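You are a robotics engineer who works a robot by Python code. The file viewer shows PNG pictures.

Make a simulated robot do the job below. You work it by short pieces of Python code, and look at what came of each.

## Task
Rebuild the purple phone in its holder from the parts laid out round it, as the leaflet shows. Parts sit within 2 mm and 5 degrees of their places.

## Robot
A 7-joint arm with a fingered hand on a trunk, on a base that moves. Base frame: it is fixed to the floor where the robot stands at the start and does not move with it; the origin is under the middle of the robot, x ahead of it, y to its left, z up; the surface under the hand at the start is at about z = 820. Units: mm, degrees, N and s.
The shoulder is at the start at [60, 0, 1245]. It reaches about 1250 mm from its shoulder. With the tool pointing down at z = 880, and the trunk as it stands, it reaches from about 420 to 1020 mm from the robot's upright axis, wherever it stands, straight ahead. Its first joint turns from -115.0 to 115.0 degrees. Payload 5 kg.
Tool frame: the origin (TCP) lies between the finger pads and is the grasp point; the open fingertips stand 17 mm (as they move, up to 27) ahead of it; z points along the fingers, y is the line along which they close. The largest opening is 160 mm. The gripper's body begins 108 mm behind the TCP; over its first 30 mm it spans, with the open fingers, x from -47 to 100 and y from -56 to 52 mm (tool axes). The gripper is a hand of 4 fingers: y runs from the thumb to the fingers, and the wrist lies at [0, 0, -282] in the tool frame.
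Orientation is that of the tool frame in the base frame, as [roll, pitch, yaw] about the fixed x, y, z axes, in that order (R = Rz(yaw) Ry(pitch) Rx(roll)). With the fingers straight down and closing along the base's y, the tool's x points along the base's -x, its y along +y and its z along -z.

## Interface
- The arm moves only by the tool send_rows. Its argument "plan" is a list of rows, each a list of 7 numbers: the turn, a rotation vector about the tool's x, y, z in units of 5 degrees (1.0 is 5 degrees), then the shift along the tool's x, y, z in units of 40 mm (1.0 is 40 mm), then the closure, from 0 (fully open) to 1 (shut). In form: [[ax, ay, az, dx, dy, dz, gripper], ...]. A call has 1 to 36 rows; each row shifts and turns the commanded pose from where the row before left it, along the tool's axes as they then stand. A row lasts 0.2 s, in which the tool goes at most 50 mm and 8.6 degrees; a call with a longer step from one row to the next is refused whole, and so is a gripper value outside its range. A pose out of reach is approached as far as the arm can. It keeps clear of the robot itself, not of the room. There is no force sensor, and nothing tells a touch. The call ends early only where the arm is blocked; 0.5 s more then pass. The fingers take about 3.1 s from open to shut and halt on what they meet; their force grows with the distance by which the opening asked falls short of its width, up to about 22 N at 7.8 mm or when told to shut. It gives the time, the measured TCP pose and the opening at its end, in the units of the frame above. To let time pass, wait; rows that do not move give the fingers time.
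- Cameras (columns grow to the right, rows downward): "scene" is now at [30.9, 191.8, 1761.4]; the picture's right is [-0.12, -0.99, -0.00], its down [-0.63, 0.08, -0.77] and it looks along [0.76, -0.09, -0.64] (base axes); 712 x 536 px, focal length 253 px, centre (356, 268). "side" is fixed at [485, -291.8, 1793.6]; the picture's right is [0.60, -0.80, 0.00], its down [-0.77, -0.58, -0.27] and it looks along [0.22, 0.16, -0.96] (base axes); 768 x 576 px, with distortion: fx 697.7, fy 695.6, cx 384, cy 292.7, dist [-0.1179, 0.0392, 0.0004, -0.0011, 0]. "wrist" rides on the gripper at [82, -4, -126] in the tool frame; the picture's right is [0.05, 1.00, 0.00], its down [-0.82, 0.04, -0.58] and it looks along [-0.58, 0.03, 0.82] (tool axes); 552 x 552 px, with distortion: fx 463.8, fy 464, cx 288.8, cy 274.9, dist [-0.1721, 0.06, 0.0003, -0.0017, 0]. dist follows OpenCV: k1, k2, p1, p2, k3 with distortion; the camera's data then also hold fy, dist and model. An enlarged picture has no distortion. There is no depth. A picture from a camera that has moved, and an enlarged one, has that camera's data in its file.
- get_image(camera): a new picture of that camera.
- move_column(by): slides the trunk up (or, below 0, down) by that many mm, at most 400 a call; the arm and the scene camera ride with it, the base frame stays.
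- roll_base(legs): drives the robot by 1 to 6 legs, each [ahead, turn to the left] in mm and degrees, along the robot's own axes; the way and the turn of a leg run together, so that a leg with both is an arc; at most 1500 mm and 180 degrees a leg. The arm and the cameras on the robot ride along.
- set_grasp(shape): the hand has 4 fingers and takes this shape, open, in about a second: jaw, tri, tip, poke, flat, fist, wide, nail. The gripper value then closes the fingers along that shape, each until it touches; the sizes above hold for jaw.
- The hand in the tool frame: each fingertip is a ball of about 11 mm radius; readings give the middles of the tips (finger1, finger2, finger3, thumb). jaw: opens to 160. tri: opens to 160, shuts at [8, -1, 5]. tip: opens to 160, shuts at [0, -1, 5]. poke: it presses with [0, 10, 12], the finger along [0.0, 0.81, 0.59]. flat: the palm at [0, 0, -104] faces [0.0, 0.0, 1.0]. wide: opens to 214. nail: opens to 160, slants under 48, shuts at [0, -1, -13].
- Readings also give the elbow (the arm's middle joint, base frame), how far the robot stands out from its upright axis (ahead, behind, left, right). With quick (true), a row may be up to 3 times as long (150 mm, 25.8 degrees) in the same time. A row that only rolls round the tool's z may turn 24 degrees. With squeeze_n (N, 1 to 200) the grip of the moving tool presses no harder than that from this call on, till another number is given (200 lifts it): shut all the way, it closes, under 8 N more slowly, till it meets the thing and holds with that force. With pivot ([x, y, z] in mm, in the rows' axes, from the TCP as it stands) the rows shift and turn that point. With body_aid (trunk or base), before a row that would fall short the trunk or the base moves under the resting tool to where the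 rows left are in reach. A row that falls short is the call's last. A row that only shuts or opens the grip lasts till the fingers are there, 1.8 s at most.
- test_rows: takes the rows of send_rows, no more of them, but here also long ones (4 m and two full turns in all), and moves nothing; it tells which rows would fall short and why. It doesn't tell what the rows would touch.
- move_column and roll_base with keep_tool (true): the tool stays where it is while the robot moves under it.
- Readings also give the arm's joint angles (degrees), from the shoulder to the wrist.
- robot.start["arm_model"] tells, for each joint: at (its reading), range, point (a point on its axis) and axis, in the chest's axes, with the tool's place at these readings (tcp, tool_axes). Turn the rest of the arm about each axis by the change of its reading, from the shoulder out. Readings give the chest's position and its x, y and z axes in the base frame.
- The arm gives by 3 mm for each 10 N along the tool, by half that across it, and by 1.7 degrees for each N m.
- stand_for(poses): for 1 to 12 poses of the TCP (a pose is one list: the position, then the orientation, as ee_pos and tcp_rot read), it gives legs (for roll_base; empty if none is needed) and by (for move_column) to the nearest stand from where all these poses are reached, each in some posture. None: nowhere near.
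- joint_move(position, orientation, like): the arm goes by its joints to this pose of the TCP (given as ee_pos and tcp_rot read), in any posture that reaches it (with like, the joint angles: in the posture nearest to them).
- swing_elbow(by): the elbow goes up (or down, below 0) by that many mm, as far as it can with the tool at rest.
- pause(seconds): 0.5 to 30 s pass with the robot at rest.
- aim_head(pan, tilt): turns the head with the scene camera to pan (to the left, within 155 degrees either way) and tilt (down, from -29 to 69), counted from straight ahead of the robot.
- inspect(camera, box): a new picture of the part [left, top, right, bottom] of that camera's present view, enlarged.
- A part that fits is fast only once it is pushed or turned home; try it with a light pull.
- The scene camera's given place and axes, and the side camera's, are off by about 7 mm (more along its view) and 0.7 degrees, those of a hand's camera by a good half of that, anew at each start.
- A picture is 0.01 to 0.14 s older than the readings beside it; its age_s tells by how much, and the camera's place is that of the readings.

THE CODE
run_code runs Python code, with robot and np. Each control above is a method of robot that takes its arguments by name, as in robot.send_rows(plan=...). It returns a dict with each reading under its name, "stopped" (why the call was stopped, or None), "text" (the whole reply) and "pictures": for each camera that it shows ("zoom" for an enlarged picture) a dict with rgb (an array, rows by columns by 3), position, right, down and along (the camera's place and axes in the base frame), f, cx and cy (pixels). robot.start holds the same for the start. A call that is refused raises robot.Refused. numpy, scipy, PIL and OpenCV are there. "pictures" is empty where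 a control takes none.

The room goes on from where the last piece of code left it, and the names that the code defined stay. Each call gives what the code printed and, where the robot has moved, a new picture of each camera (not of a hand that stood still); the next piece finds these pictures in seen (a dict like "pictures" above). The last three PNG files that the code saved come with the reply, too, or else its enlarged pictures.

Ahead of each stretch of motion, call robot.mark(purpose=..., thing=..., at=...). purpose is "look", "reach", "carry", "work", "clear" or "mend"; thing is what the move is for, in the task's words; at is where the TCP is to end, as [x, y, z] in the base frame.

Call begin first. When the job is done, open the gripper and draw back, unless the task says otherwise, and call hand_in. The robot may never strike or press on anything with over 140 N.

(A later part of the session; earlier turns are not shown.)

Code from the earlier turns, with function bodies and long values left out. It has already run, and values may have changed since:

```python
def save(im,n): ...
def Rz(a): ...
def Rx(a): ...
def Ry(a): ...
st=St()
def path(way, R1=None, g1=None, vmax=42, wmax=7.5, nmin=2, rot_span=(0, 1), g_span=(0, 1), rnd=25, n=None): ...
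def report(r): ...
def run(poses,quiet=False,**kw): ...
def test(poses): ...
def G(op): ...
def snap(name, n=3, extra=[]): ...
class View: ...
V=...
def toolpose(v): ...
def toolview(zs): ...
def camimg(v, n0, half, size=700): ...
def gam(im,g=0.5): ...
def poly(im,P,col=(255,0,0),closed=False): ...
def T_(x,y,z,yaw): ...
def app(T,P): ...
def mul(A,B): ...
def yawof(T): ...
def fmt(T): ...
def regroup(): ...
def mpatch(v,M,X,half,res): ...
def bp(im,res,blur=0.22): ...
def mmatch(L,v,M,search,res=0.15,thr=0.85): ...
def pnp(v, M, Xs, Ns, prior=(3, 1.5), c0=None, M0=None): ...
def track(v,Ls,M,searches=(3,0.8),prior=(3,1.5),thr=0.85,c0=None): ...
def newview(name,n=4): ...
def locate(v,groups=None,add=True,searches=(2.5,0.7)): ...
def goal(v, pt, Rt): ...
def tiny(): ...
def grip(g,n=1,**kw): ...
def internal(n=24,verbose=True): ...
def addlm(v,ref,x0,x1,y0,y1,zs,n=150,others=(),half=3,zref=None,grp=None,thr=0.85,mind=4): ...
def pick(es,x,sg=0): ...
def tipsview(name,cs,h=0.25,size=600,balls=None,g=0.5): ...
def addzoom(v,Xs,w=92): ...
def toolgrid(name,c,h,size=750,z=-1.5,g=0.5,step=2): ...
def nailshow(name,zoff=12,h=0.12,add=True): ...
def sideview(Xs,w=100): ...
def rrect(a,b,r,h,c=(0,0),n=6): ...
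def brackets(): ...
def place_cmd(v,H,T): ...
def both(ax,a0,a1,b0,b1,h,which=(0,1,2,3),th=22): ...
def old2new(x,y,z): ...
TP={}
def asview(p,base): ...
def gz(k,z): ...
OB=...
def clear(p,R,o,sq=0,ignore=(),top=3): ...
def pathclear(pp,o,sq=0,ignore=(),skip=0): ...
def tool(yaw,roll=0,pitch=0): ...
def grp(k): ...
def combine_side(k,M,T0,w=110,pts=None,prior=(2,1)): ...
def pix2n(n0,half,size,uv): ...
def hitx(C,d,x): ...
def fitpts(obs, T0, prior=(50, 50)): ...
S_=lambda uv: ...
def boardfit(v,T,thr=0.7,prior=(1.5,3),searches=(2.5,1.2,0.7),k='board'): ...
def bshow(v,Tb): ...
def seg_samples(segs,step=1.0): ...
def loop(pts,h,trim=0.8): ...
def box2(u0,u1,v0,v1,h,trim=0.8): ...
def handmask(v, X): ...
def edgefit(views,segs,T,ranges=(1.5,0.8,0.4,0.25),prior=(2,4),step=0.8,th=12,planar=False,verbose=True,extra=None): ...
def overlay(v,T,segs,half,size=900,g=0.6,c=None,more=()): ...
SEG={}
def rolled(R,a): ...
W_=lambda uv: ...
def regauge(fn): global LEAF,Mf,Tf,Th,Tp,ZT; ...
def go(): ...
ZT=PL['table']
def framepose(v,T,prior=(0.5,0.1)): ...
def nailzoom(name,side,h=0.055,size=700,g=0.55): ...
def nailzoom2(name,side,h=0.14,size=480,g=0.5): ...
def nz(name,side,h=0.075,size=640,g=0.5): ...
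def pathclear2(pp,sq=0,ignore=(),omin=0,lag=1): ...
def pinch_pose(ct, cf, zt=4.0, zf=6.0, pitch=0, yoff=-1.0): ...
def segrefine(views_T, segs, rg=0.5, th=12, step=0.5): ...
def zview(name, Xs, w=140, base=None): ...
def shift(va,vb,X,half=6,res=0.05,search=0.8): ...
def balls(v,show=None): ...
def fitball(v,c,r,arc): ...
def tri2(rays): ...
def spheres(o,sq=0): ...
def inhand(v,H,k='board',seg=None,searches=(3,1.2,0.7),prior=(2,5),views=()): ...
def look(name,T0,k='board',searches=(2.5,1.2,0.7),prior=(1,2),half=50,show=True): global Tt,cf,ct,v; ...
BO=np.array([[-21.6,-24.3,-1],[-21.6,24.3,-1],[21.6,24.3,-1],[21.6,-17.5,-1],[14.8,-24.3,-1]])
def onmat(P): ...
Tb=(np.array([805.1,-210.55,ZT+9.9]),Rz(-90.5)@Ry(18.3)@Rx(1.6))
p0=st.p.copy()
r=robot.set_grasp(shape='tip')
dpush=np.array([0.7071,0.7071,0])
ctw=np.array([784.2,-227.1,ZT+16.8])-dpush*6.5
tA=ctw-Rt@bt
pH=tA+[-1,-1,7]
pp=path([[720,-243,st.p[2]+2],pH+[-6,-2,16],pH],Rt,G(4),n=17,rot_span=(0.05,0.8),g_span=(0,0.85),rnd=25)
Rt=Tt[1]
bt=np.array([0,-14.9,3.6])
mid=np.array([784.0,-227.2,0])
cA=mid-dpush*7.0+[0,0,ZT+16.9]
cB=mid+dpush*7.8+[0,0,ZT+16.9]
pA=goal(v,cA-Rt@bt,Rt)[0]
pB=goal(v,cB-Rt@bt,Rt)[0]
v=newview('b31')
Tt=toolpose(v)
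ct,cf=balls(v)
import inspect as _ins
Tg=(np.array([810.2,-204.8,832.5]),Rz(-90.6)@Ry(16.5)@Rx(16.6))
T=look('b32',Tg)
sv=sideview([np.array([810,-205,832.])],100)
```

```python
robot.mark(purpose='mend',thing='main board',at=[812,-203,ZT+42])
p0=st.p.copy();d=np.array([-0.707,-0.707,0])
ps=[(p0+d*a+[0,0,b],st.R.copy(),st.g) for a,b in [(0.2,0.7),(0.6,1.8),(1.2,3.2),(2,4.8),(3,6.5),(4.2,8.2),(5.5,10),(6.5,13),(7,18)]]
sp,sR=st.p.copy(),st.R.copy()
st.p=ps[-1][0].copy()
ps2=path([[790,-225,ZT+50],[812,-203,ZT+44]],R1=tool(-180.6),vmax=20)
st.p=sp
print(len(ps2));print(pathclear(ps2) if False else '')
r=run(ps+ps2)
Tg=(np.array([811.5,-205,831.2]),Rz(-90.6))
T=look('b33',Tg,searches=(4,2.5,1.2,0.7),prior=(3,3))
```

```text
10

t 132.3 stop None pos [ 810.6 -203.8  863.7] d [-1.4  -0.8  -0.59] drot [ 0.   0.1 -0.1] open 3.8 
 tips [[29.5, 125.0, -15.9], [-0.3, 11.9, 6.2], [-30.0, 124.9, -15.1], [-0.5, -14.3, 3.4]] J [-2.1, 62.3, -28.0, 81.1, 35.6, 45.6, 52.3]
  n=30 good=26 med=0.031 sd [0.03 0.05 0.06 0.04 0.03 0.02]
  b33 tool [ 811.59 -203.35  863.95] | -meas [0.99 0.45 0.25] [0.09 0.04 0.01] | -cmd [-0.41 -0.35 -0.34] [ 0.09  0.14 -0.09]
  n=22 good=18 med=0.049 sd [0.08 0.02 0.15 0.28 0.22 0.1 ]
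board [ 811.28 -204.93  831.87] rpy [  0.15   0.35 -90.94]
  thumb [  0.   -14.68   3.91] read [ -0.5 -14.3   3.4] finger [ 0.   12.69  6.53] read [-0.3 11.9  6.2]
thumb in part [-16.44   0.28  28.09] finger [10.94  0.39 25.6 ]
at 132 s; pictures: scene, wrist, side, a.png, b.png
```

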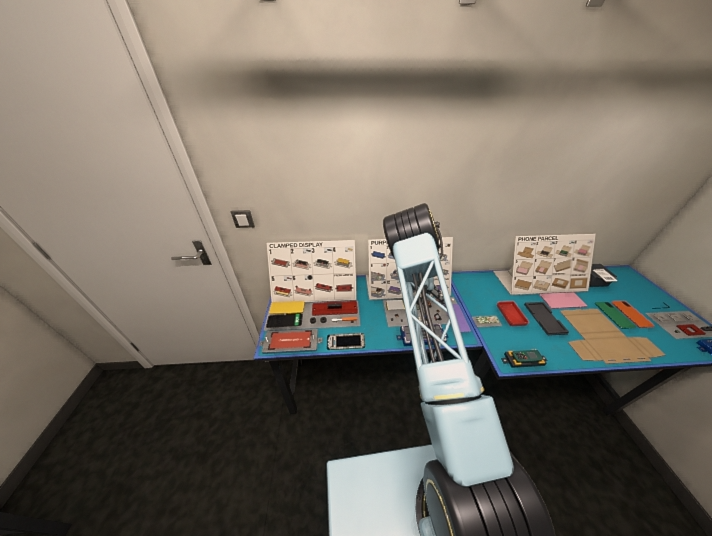

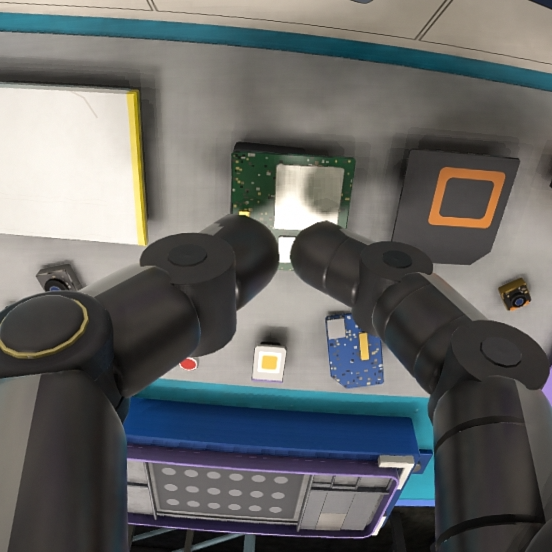

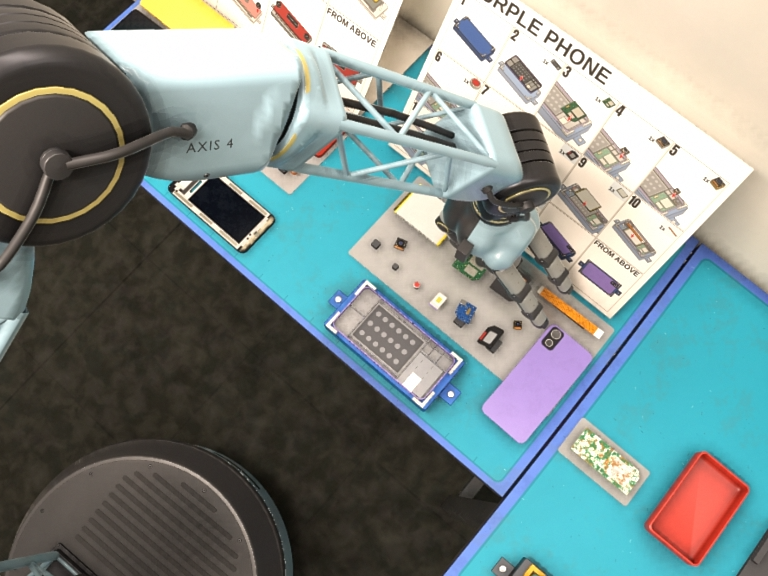

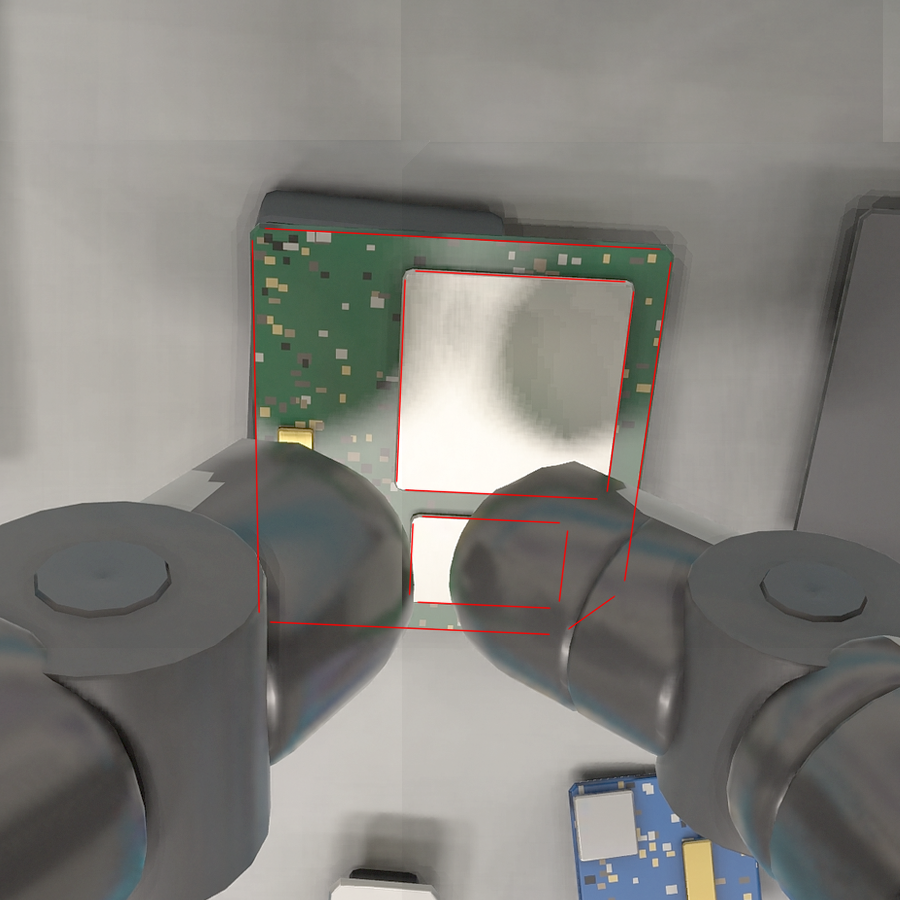

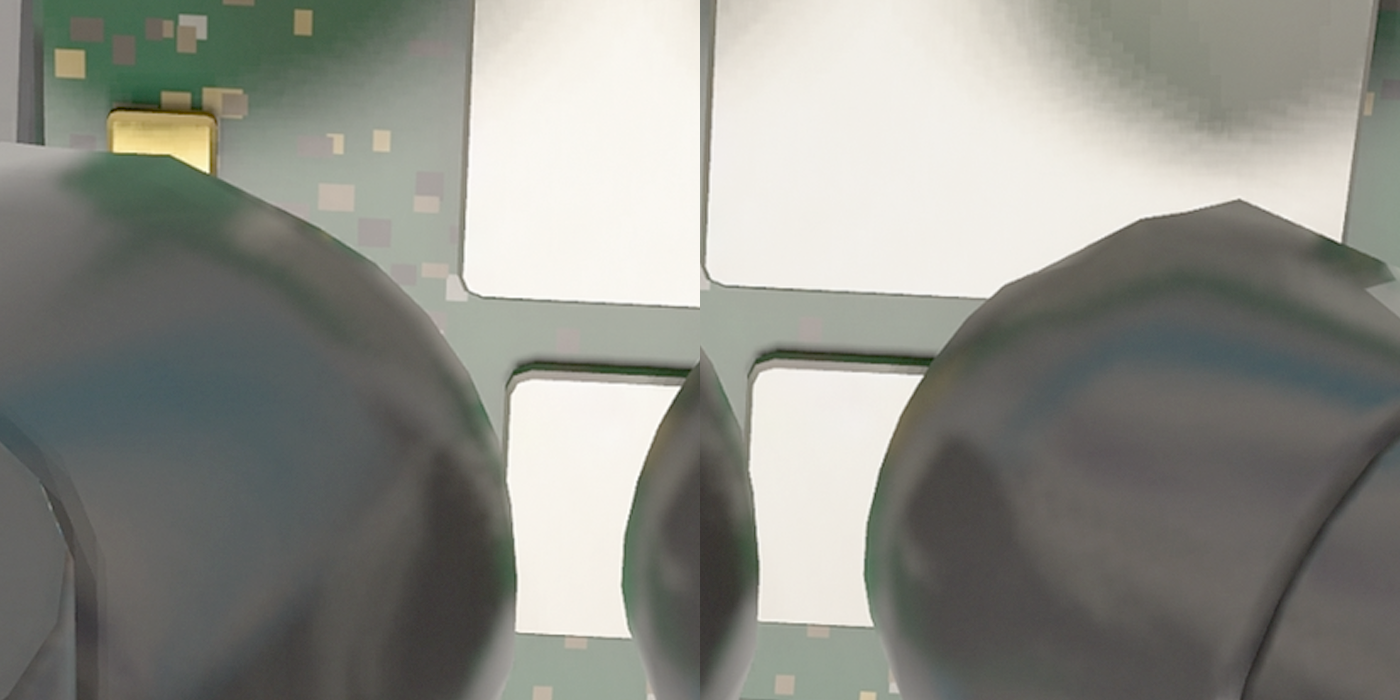

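```python
Tb=(np.array([811.3,-204.9,ZT+10.9]),Rz(-90.94))
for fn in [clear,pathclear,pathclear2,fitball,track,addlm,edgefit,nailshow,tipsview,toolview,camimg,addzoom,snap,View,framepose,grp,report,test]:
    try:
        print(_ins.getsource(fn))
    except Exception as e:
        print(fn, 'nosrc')
print(OB)
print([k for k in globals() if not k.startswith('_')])
```

```text
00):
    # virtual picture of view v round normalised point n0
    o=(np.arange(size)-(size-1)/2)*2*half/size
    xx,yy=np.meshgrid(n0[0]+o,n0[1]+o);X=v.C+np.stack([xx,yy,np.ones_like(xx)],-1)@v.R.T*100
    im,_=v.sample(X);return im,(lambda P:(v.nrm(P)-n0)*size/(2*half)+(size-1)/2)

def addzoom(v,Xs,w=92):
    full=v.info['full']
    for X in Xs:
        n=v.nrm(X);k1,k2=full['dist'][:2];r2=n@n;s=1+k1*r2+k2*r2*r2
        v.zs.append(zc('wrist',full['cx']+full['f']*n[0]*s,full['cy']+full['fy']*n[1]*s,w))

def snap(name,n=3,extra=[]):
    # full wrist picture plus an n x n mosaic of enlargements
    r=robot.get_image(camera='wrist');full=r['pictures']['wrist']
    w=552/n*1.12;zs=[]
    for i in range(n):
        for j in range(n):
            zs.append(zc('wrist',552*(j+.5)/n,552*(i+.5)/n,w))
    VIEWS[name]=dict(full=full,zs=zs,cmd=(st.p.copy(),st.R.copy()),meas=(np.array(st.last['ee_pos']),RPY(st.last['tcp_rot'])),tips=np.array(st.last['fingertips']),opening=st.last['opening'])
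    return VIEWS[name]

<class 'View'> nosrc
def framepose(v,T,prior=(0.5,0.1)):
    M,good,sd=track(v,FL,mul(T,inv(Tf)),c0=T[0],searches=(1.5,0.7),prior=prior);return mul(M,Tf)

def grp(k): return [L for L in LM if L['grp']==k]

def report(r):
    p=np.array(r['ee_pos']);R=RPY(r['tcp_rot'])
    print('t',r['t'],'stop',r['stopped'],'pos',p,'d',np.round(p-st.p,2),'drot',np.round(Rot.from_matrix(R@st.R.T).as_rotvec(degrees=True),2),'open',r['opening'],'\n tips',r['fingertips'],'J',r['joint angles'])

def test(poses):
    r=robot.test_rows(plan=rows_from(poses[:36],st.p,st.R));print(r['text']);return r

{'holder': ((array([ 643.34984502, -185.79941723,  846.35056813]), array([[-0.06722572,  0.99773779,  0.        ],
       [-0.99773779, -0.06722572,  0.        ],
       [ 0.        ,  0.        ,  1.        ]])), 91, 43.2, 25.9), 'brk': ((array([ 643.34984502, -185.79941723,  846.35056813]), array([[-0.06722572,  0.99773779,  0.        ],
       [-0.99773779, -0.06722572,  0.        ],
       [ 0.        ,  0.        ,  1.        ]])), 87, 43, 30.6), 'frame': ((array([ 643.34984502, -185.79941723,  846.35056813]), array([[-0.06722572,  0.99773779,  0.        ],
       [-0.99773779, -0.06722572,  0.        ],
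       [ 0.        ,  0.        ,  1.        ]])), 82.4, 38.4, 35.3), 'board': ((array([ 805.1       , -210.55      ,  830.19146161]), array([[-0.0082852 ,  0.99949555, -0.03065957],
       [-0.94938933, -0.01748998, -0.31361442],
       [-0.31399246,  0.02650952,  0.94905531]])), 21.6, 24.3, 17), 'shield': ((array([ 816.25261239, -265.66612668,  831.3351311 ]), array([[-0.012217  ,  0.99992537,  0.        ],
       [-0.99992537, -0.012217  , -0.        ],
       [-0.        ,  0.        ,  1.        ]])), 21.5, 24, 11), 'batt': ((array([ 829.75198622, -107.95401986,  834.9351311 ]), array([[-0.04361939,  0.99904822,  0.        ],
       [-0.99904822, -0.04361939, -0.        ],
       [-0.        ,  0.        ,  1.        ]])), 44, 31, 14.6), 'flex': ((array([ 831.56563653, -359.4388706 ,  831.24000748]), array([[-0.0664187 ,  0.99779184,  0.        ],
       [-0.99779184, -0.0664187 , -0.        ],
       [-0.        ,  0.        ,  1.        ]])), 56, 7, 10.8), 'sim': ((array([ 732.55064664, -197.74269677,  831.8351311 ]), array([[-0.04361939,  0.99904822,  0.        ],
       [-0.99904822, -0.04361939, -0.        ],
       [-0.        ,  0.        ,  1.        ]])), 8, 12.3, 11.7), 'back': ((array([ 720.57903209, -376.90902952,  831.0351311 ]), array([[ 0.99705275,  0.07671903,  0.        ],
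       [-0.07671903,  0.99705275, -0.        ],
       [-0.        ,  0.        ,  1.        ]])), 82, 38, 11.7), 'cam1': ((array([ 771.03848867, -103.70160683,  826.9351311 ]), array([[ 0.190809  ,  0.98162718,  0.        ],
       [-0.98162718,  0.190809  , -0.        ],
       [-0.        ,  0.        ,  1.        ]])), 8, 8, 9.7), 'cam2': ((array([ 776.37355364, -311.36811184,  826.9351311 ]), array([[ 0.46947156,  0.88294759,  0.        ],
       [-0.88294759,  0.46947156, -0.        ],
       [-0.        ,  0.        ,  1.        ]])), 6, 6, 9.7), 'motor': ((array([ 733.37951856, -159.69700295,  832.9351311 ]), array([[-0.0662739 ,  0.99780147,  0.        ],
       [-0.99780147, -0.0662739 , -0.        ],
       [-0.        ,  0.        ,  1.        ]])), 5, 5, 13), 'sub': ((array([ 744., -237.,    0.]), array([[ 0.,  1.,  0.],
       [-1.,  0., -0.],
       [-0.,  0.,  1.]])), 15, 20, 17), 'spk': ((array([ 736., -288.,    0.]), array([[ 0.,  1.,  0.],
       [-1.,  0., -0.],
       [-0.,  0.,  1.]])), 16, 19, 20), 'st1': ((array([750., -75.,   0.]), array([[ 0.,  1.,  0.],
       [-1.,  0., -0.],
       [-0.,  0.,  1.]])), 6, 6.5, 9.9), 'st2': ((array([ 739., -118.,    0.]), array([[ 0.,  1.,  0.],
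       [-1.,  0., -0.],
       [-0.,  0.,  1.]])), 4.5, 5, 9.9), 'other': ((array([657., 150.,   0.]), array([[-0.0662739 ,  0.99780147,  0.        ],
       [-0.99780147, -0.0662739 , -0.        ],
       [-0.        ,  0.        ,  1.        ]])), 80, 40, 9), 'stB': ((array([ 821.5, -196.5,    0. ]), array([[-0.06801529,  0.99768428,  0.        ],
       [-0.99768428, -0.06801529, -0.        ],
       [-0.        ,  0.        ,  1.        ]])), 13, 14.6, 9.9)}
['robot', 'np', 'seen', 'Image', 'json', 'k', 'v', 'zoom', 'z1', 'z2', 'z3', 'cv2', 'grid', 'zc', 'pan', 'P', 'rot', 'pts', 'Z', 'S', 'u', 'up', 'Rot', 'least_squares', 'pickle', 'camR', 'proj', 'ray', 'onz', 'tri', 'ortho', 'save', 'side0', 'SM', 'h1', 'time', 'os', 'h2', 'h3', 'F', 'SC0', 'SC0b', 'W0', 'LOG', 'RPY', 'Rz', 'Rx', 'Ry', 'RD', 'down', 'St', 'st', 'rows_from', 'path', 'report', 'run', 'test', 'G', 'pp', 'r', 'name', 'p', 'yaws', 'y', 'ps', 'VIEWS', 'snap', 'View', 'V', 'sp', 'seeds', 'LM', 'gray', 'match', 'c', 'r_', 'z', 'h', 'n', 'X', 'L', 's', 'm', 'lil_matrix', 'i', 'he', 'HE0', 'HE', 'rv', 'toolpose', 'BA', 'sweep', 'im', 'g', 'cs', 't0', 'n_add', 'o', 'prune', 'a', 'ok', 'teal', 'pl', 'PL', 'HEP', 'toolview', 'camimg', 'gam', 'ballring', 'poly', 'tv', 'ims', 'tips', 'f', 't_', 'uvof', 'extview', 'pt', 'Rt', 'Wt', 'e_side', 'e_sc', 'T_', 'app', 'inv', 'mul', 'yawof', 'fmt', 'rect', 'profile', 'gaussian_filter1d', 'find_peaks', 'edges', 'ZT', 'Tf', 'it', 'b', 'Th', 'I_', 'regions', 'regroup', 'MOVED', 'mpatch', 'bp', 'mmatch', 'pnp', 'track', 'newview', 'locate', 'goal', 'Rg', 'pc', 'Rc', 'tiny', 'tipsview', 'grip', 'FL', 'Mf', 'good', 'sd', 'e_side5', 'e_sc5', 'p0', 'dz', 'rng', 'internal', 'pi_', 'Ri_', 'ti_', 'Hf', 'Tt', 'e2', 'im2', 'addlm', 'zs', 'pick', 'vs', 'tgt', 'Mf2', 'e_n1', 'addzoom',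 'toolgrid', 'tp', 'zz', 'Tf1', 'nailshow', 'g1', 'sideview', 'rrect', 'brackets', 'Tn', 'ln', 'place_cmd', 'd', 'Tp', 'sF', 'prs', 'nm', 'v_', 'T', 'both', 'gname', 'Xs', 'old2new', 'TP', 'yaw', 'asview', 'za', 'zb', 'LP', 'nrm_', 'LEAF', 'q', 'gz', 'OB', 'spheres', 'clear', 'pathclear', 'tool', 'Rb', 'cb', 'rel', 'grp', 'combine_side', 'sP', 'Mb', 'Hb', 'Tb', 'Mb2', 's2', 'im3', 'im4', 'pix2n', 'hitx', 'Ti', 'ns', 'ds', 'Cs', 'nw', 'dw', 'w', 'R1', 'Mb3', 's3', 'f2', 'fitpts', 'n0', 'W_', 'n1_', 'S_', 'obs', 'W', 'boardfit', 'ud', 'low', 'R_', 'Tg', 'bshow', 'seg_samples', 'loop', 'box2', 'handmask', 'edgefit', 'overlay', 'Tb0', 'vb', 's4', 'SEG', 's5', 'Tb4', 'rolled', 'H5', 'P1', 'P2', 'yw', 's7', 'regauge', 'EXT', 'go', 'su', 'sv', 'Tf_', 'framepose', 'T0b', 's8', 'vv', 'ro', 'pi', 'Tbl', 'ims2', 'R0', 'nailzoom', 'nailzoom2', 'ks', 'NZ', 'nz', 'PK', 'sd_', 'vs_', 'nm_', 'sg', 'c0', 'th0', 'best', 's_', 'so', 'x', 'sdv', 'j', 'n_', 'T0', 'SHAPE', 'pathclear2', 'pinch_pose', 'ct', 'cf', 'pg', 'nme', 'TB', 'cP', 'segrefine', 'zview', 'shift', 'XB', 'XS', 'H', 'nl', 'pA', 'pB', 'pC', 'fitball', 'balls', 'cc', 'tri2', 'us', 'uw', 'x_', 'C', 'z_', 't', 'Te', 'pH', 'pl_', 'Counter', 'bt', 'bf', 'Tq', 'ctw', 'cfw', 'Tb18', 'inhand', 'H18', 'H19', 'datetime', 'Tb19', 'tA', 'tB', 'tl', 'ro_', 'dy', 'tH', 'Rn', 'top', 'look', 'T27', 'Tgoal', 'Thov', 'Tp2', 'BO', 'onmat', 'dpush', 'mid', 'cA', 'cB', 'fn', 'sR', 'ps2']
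at 132 s; pictures: none, as the robot has not moved
```

```python
OB['board']=(Tb,21.6,24.3,10.9)
robot.mark(purpose='reach',thing='main board',at=[812.1,-203.8,ZT+7.3])
r=robot.set_grasp(shape='nail');SHAPE='nail';st.g=0;st.last=r
Rg=tool(-180.9)
pt=np.array([812.1,-203.8,ZT+7.4])
print(clear(pt,Rg,40.5,top=8))
pc,Rc=goal(V['b33'],pt+[0,0,3.2],Rg)
p0=st.p.copy()
ps=[(p0+(np.r_[pc[:2],p0[2]-2]-p0)*k/12,Rc,G(40.5)) for k in range(1,13)]
st.p=ps[-1][0].copy();sR=st.R.copy();st.R=Rc.copy();st.g=G(40.5)
ps2=path([pc],vmax=9);st.p=p0;st.R=sR;st.g=0
r=run(ps+ps2,squeeze_n=20)
T=look('b34',Tb)
```

```text
[(-2.2, 'tk', 'batt'), (0.4, 'fk', 'shield'), (0.6, 'spare', 'flex'), (0.8, 'ftip', 'board'), (1.6, 'ftip', 'shield'), (3.3, 'ttip', 'board'), (3.6, 'ttip', 'stB'), (5.3, 'spare', 'cam2')]
t 137.3 stop None pos [ 813.4 -203.6  830. ] d [ 0.89 -0.15 -1.23] drot [0.19 0.33 0.01] open 40.3 
 tips [[30.2, 122.8, -12.9], [0.9, 31.2, -11.5], [-30.3, 124.1, -14.6], [-0.1, -33.1, -13.9]] J [-1.3, 65.0, -26.8, 80.1, 36.3, 43.8, 52.1]
  n=35 good=33 med=0.028 sd [0.03 0.02 0.03 0.01 0.01 0.01]
  b34 tool [ 812.01 -202.76  830.38] | -meas [-1.39  0.84  0.38] [ 0.04 -0.01 -0.01] | -cmd [-0.5   0.69 -0.85] [0.23 0.33 0.  ]
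  n=46 good=37 med=0.050 sd [0.06 0.01 0.08 0.09 0.09 0.04]
board [ 811.07 -204.94  831.54] rpy [ -0.01   0.23 -91.18]
  thumb [  0.   -33.86 -13.52] read [ -0.1 -33.1 -13.9] finger [  0.    31.24 -11.17] read [  0.9  31.2 -11.5]
thumb in part [-36.08   0.71  12.3 ] finger [29.03  1.13 10.06]
at 137 s; pictures: scene, wrist, side, a.png, b.png
```

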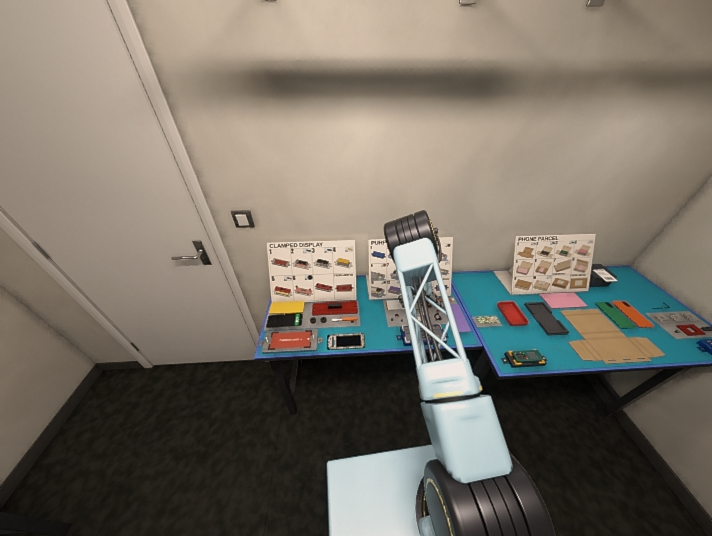

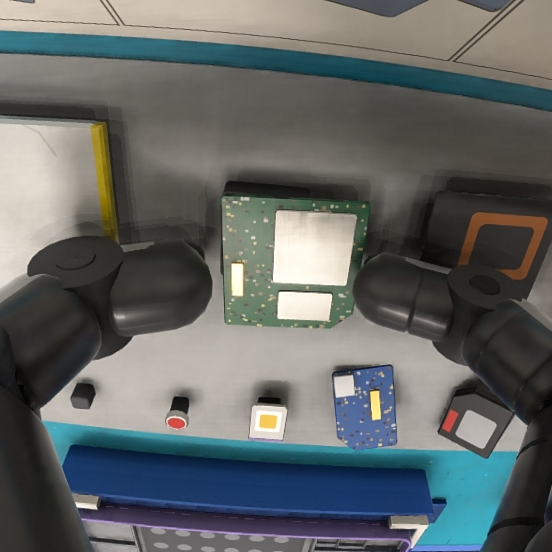

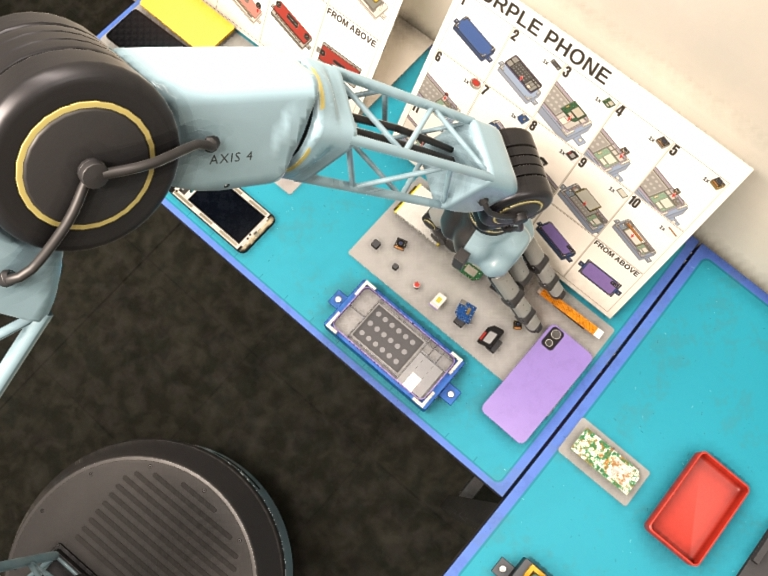

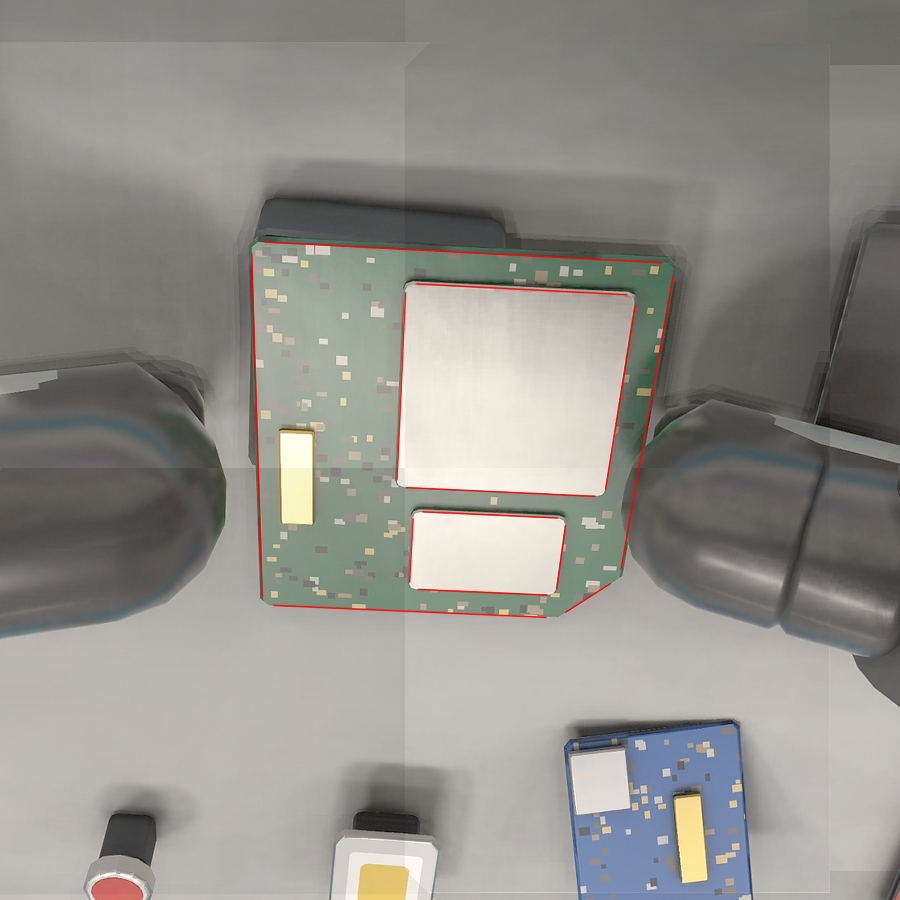

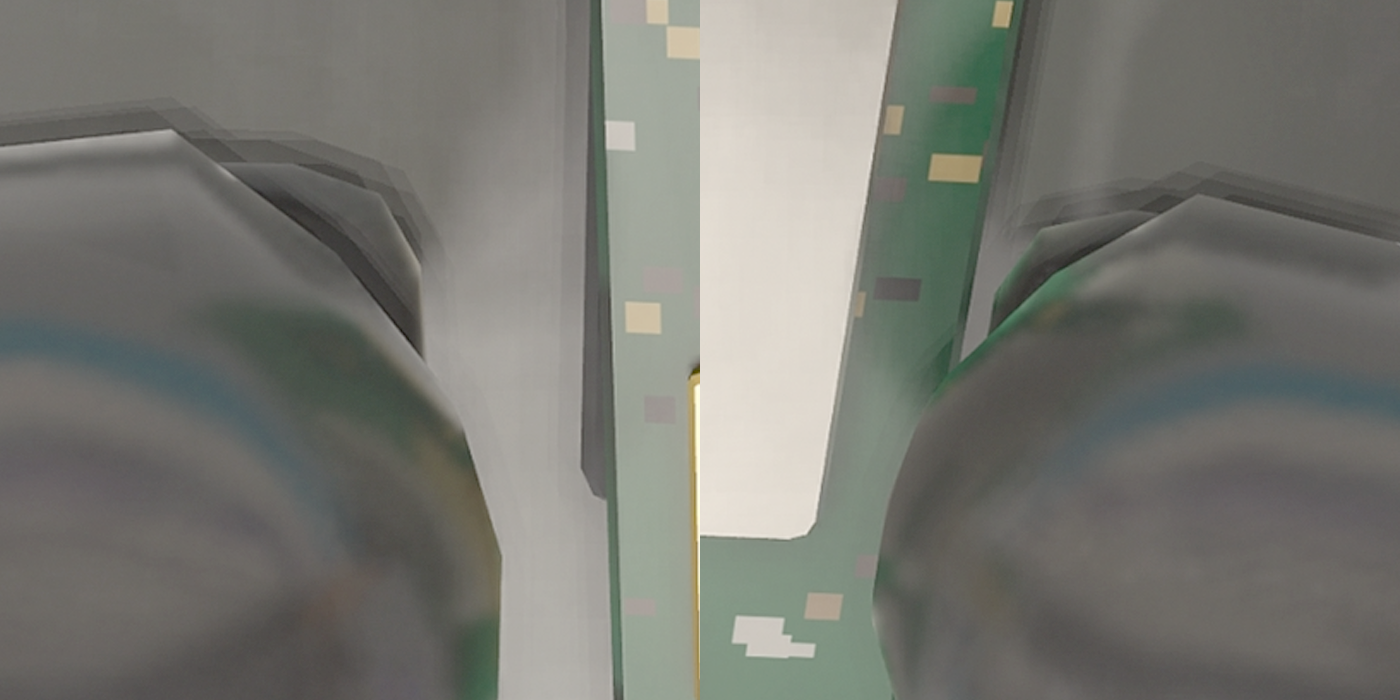

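```python
p0=st.p.copy()
r=run([(p0+[0,-0.15,-1.0],st.R.copy(),st.g),(p0+[0,-0.3,-1.9],st.R.copy(),st.g),(p0+[0,-0.3,-1.95],st.R.copy(),st.g)]+[(p0+[0,-0.3,-1.95-0.01*k],st.R.copy(),G(26)) for k in range(1,9)],squeeze_n=1.5)
Tg=(T[0]+[0,3,0],T[1])
T=look('b35',Tg,searches=(4,2.5,1.2,0.7),prior=(3,3))
```

```text
t 140.2 stop None pos [ 811.9 -203.3  828.8] d [-0.61  0.45 -0.4 ] drot [0.09 0.24 0.01] open 29.3 
 tips [[29.6, 117.0, -8.0], [0.3, 24.5, -12.1], [-30.1, 115.6, -6.8], [-0.3, -28.8, -13.2]] J [-1.4, 65.1, -26.8, 80.1, 36.3, 43.6, 52.1]
  n=35 good=32 med=0.030 sd [0.03 0.02 0.03 0.01 0.01 0.01]
  b35 tool [ 812.11 -202.88  829.15] | -meas [0.21 0.42 0.35] [-0.02  0.02  0.01] | -cmd [-0.4   0.87 -0.05] [0.07 0.25 0.02]
  n=32 good=28 med=0.065 sd [0.08 0.01 0.12 0.13 0.11 0.05]
board [ 811.18 -202.22  831.61] rpy [  0.21   2.76 -91.05]
  thumb [  0.   -29.08 -13.83] read [ -0.3 -28.8 -13.2] finger [  0.    24.7  -11.75] read [  0.3  24.5 -12.1]
thumb in part [-28.96   0.87   9.97] finger [24.86  1.12 10.5 ]
at 140 s; pictures: scene, wrist, side, a.png, b.png
```

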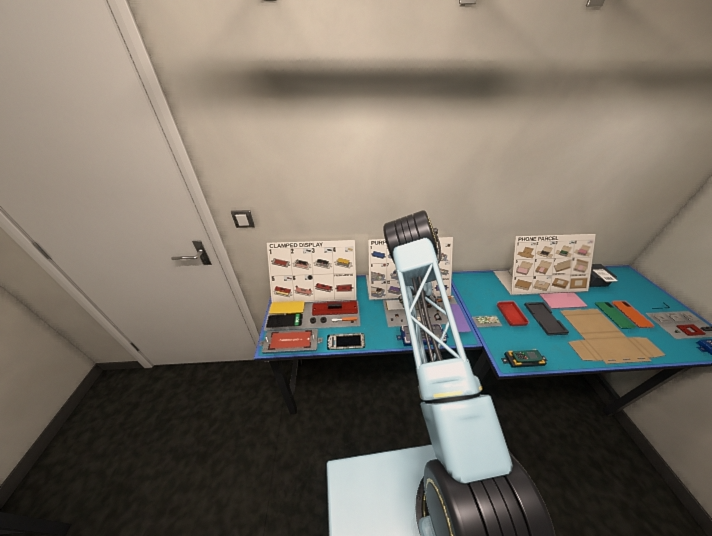

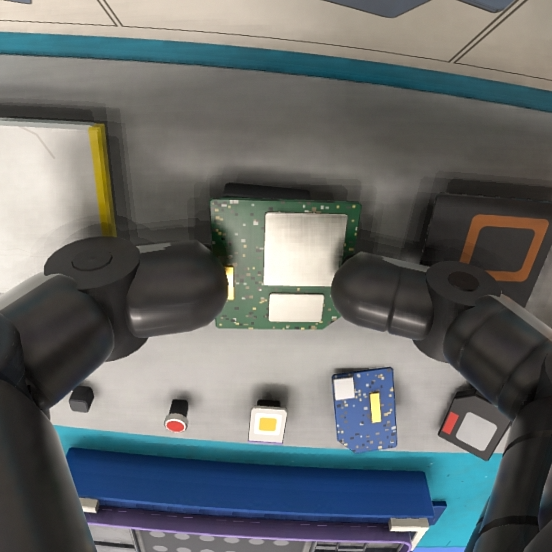

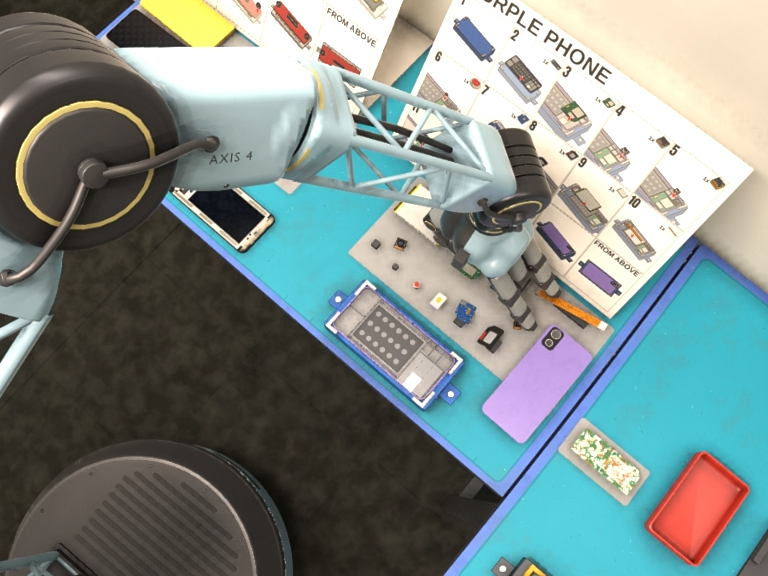

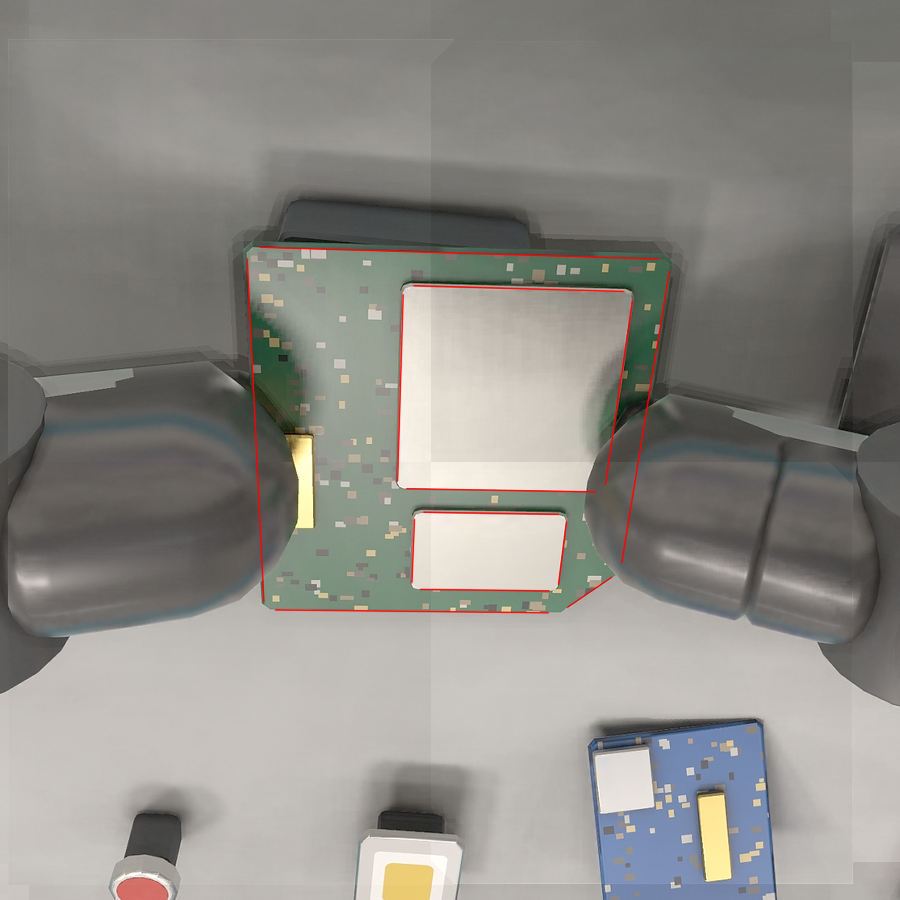

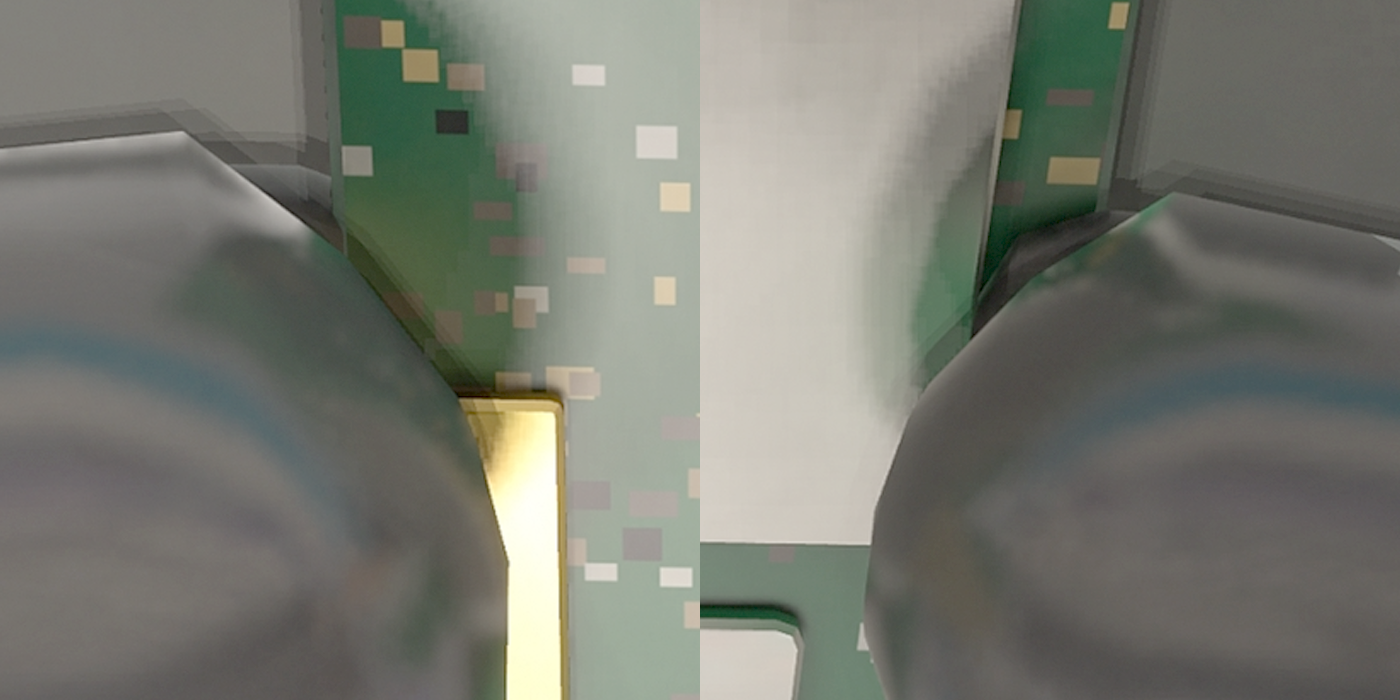

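```python
sv=sideview([np.array([832,-361,831.]),np.array([790,-320,831.])],130)
im,f=camimg(sv,sv.nrm(np.array([820,-345,831.])),0.085,1000)
poly(im,f(app(TP['flex'],np.array([[56,7,0],[56,-7,0],[-56,-7,0],[-56,7,0],[56,7,0]]))),(255,0,0))
save(gam(im,0.8),'a.png')
```

```text
at 140 s; pictures: a.png
```

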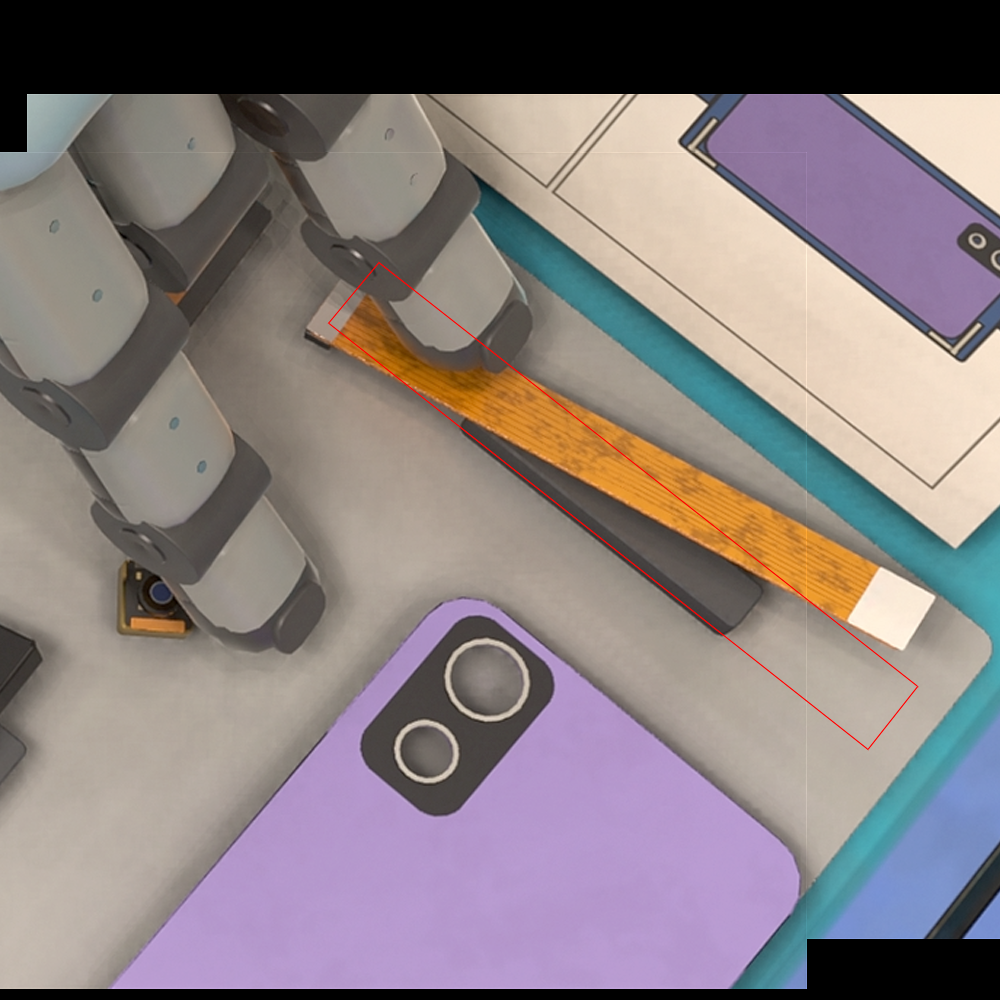

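```python
robot.mark(purpose='mend',thing='main board',at=[812.1,-203.2,ZT+7.1])
p0=st.p.copy()
ps=[(p0+[0,0,-0.01*k],st.R.copy(),G(o)) for k,o in enumerate([30,33,36,37.5,37.5,37.5],1)]
ps+=[(p0+[0,-0.1*k,-d],st.R.copy(),G(37.5)) for k,d in enumerate([0.7,1.4,1.9,2.0],1)]
r=run(ps,squeeze_n=1.5)
T=look('b36',(T[0],Tb[1]),searches=(3,1.2,0.7),prior=(2,3),show=False)
print('true delta finger',app(Tt,cf)[2]-ZT-10.9,'thumb',app(Tt,ct)[2]-ZT-10.9)
sv=sideview([np.array([832,-361,831.]),np.array([790,-320,831.])],130)
im,f=camimg(sv,sv.nrm(np.array([820,-345,831.])),0.085,800)
poly(im,f(app(TP['flex'],np.array([[56,7,0],[56,-7,0],[-56,-7,0],[-56,7,0],[56,7,0]]))),(255,0,0))
save(np.hstack([gam(im,0.8),overlay(v,T,SEG['board'],50,800)]),'a.png')
```

```text
t 143.1 stop None pos [ 811.5 -203.6  827.9] d [-1.01  0.55  0.7 ] drot [-0.21  0.04  0.11] open 36.4 
 tips [[29.9, 114.3, -7.1], [0.2, 27.5, -11.9], [-30.1, 116.3, -8.1], [0.0, -31.9, -14.1]] J [-1.5, 65.2, -26.9, 80.2, 36.3, 43.2, 52.0]
  n=34 good=33 med=0.024 sd [0.03 0.02 0.03 0.01 0.01 0.01]
  b36 tool [ 811.83 -203.52  828.16] | -meas [0.33 0.08 0.26] [0.1  0.12 0.07] | -cmd [-0.69  0.63  0.96] [-0.11  0.16  0.17]
  n=46 good=41 med=0.061 sd [0.06 0.01 0.08 0.09 0.09 0.04]
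board [ 811.26 -202.37  831.47] rpy [  0.17  -0.14 -90.77]
  thumb [  0.   -32.16 -13.85] read [  0.  -31.9 -14.1] finger [  0.    28.46 -11.68] read [  0.2  27.5 -11.9]
thumb in part [-31.04   0.54  10.5 ] finger [29.58  0.67  8.4 ]
true delta finger 8.749774322179496 thumb 10.706426432651687
at 143 s; pictures: scene, wrist, side, a.png
```

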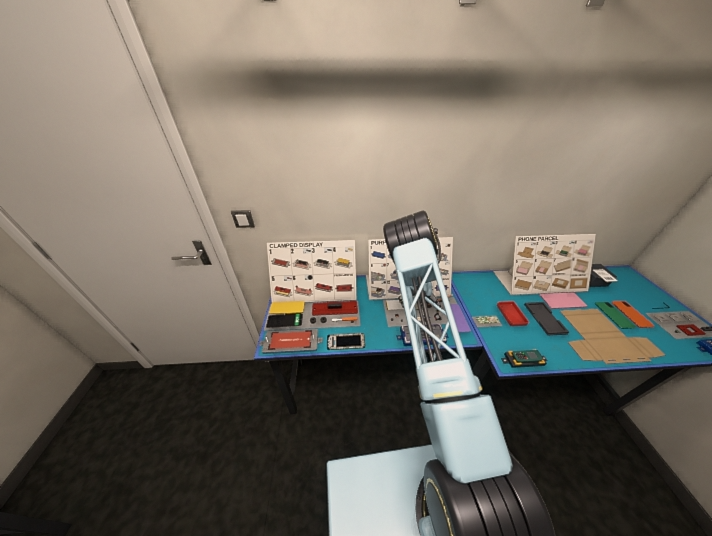

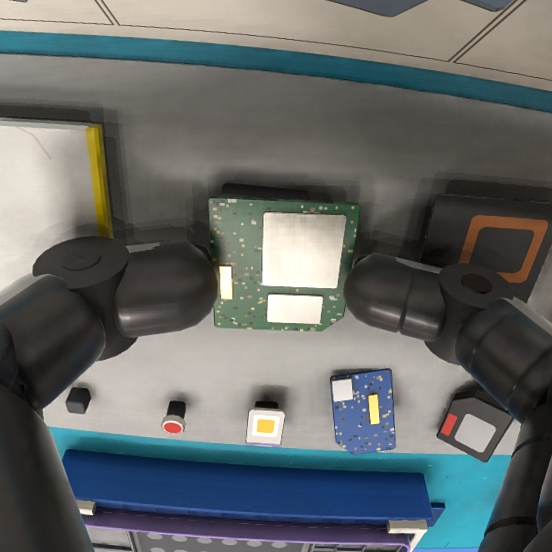

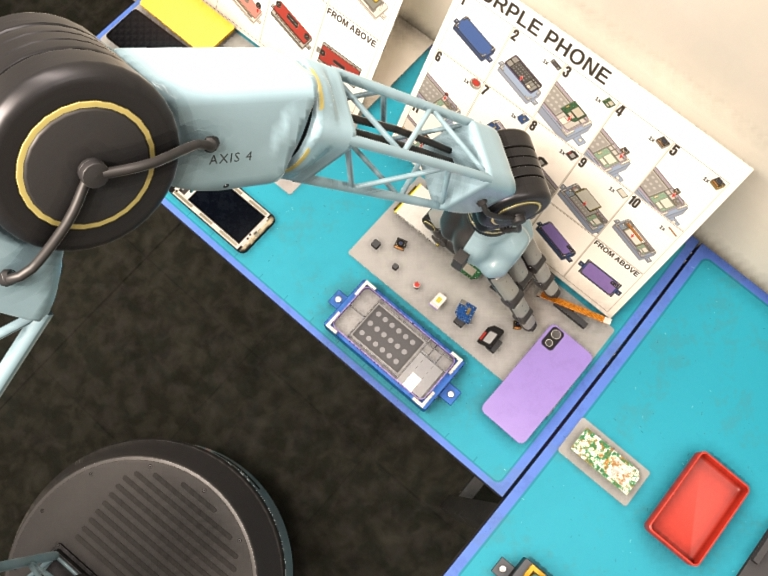

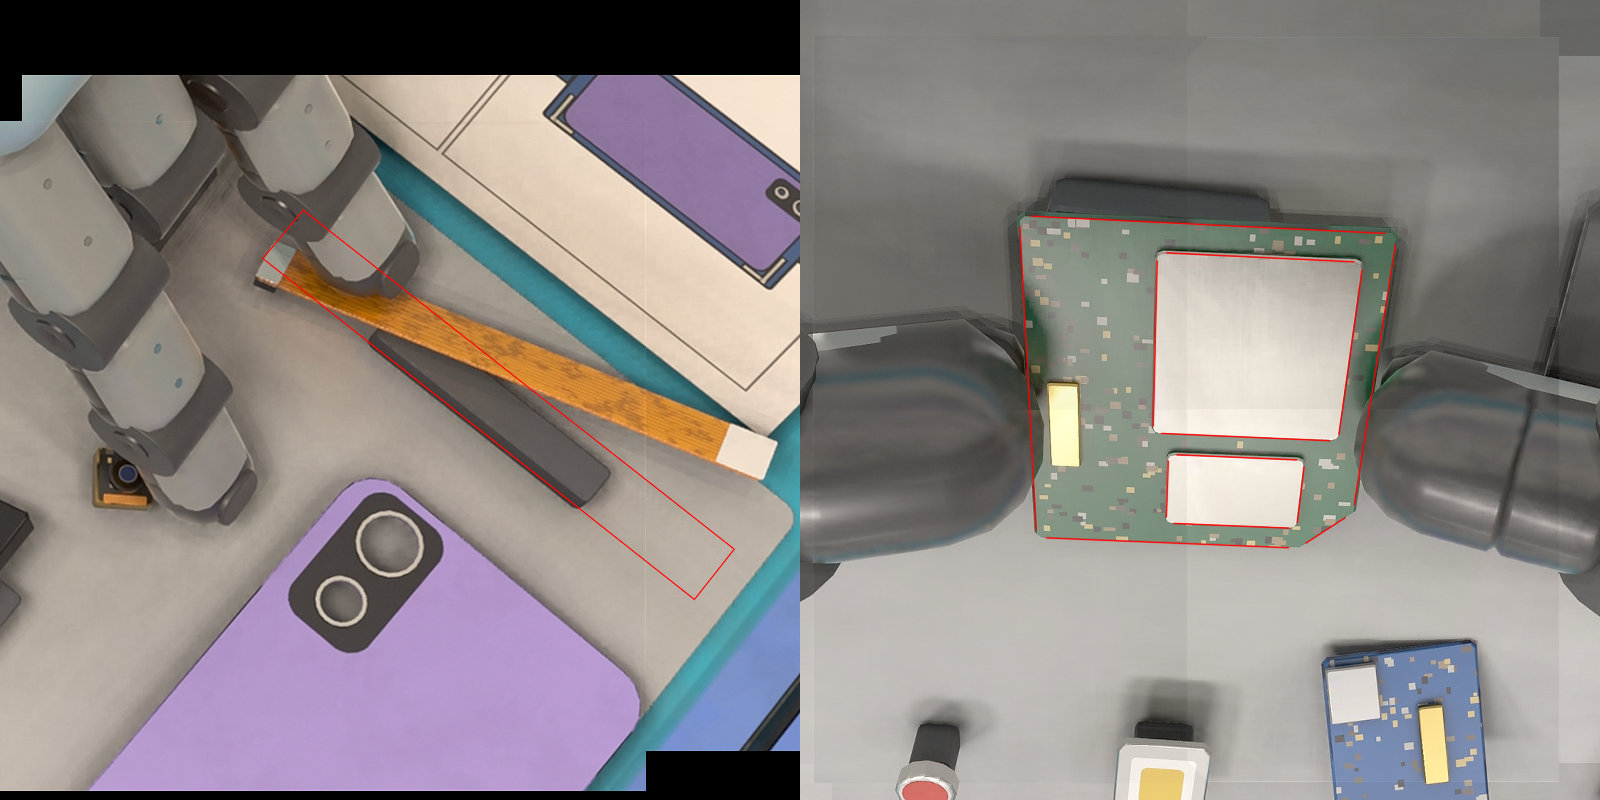

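```python
p0=st.p.copy()
ps=[(p0+[0,0,-d],st.R.copy(),G(37.5)) for d in (0.5,0.9)]+[(p0+[0,0,-0.9-0.01*k],st.R.copy(),G(26)) for k in range(1,7)]
r=run(ps,squeeze_n=1.5)
T=look('b37',T,searches=(3,1.2,0.7),prior=(2,3))
print('true delta finger',app(Tt,cf)[2]-ZT-10.9,'thumb',app(Tt,ct)[2]-ZT-10.9)
```

```text
t 145.3 stop None pos [ 812.7 -203.5  826.1] d [ 0.19  0.65 -0.14] drot [0.29 0.23 0.01] open 33.7 
 tips [[29.8, 118.1, -8.3], [-0.2, 26.4, -12.0], [-29.0, 119.1, -9.6], [0.6, -30.1, -13.7]] J [-1.1, 65.3, -26.6, 79.8, 36.4, 43.7, 51.9]
  n=35 good=32 med=0.028 sd [0.03 0.02 0.03 0.01 0.01 0.01]
  b37 tool [ 812.35 -203.27  827.14] | -meas [-0.35  0.23  1.04] [0.02 0.02 0.04] | -cmd [-0.16  0.88  0.9 ] [0.31 0.25 0.05]
  n=42 good=38 med=0.052 sd [0.06 0.01 0.08 0.09 0.09 0.04]
board [ 811.38 -202.37  831.41] rpy [  0.12  -0.1  -90.77]
  thumb [  0.   -30.22 -13.9 ] read [  0.6 -30.1 -13.7] finger [  0.    27.27 -11.64] read [ -0.2  26.4 -12. ]
thumb in part [-29.27   1.03   9.79] finger [28.21  1.03  7.21]
true delta finger 7.478360177289096 thumb 9.96900170010142
at 145 s; pictures: scene, wrist, side, a.png, b.png
```

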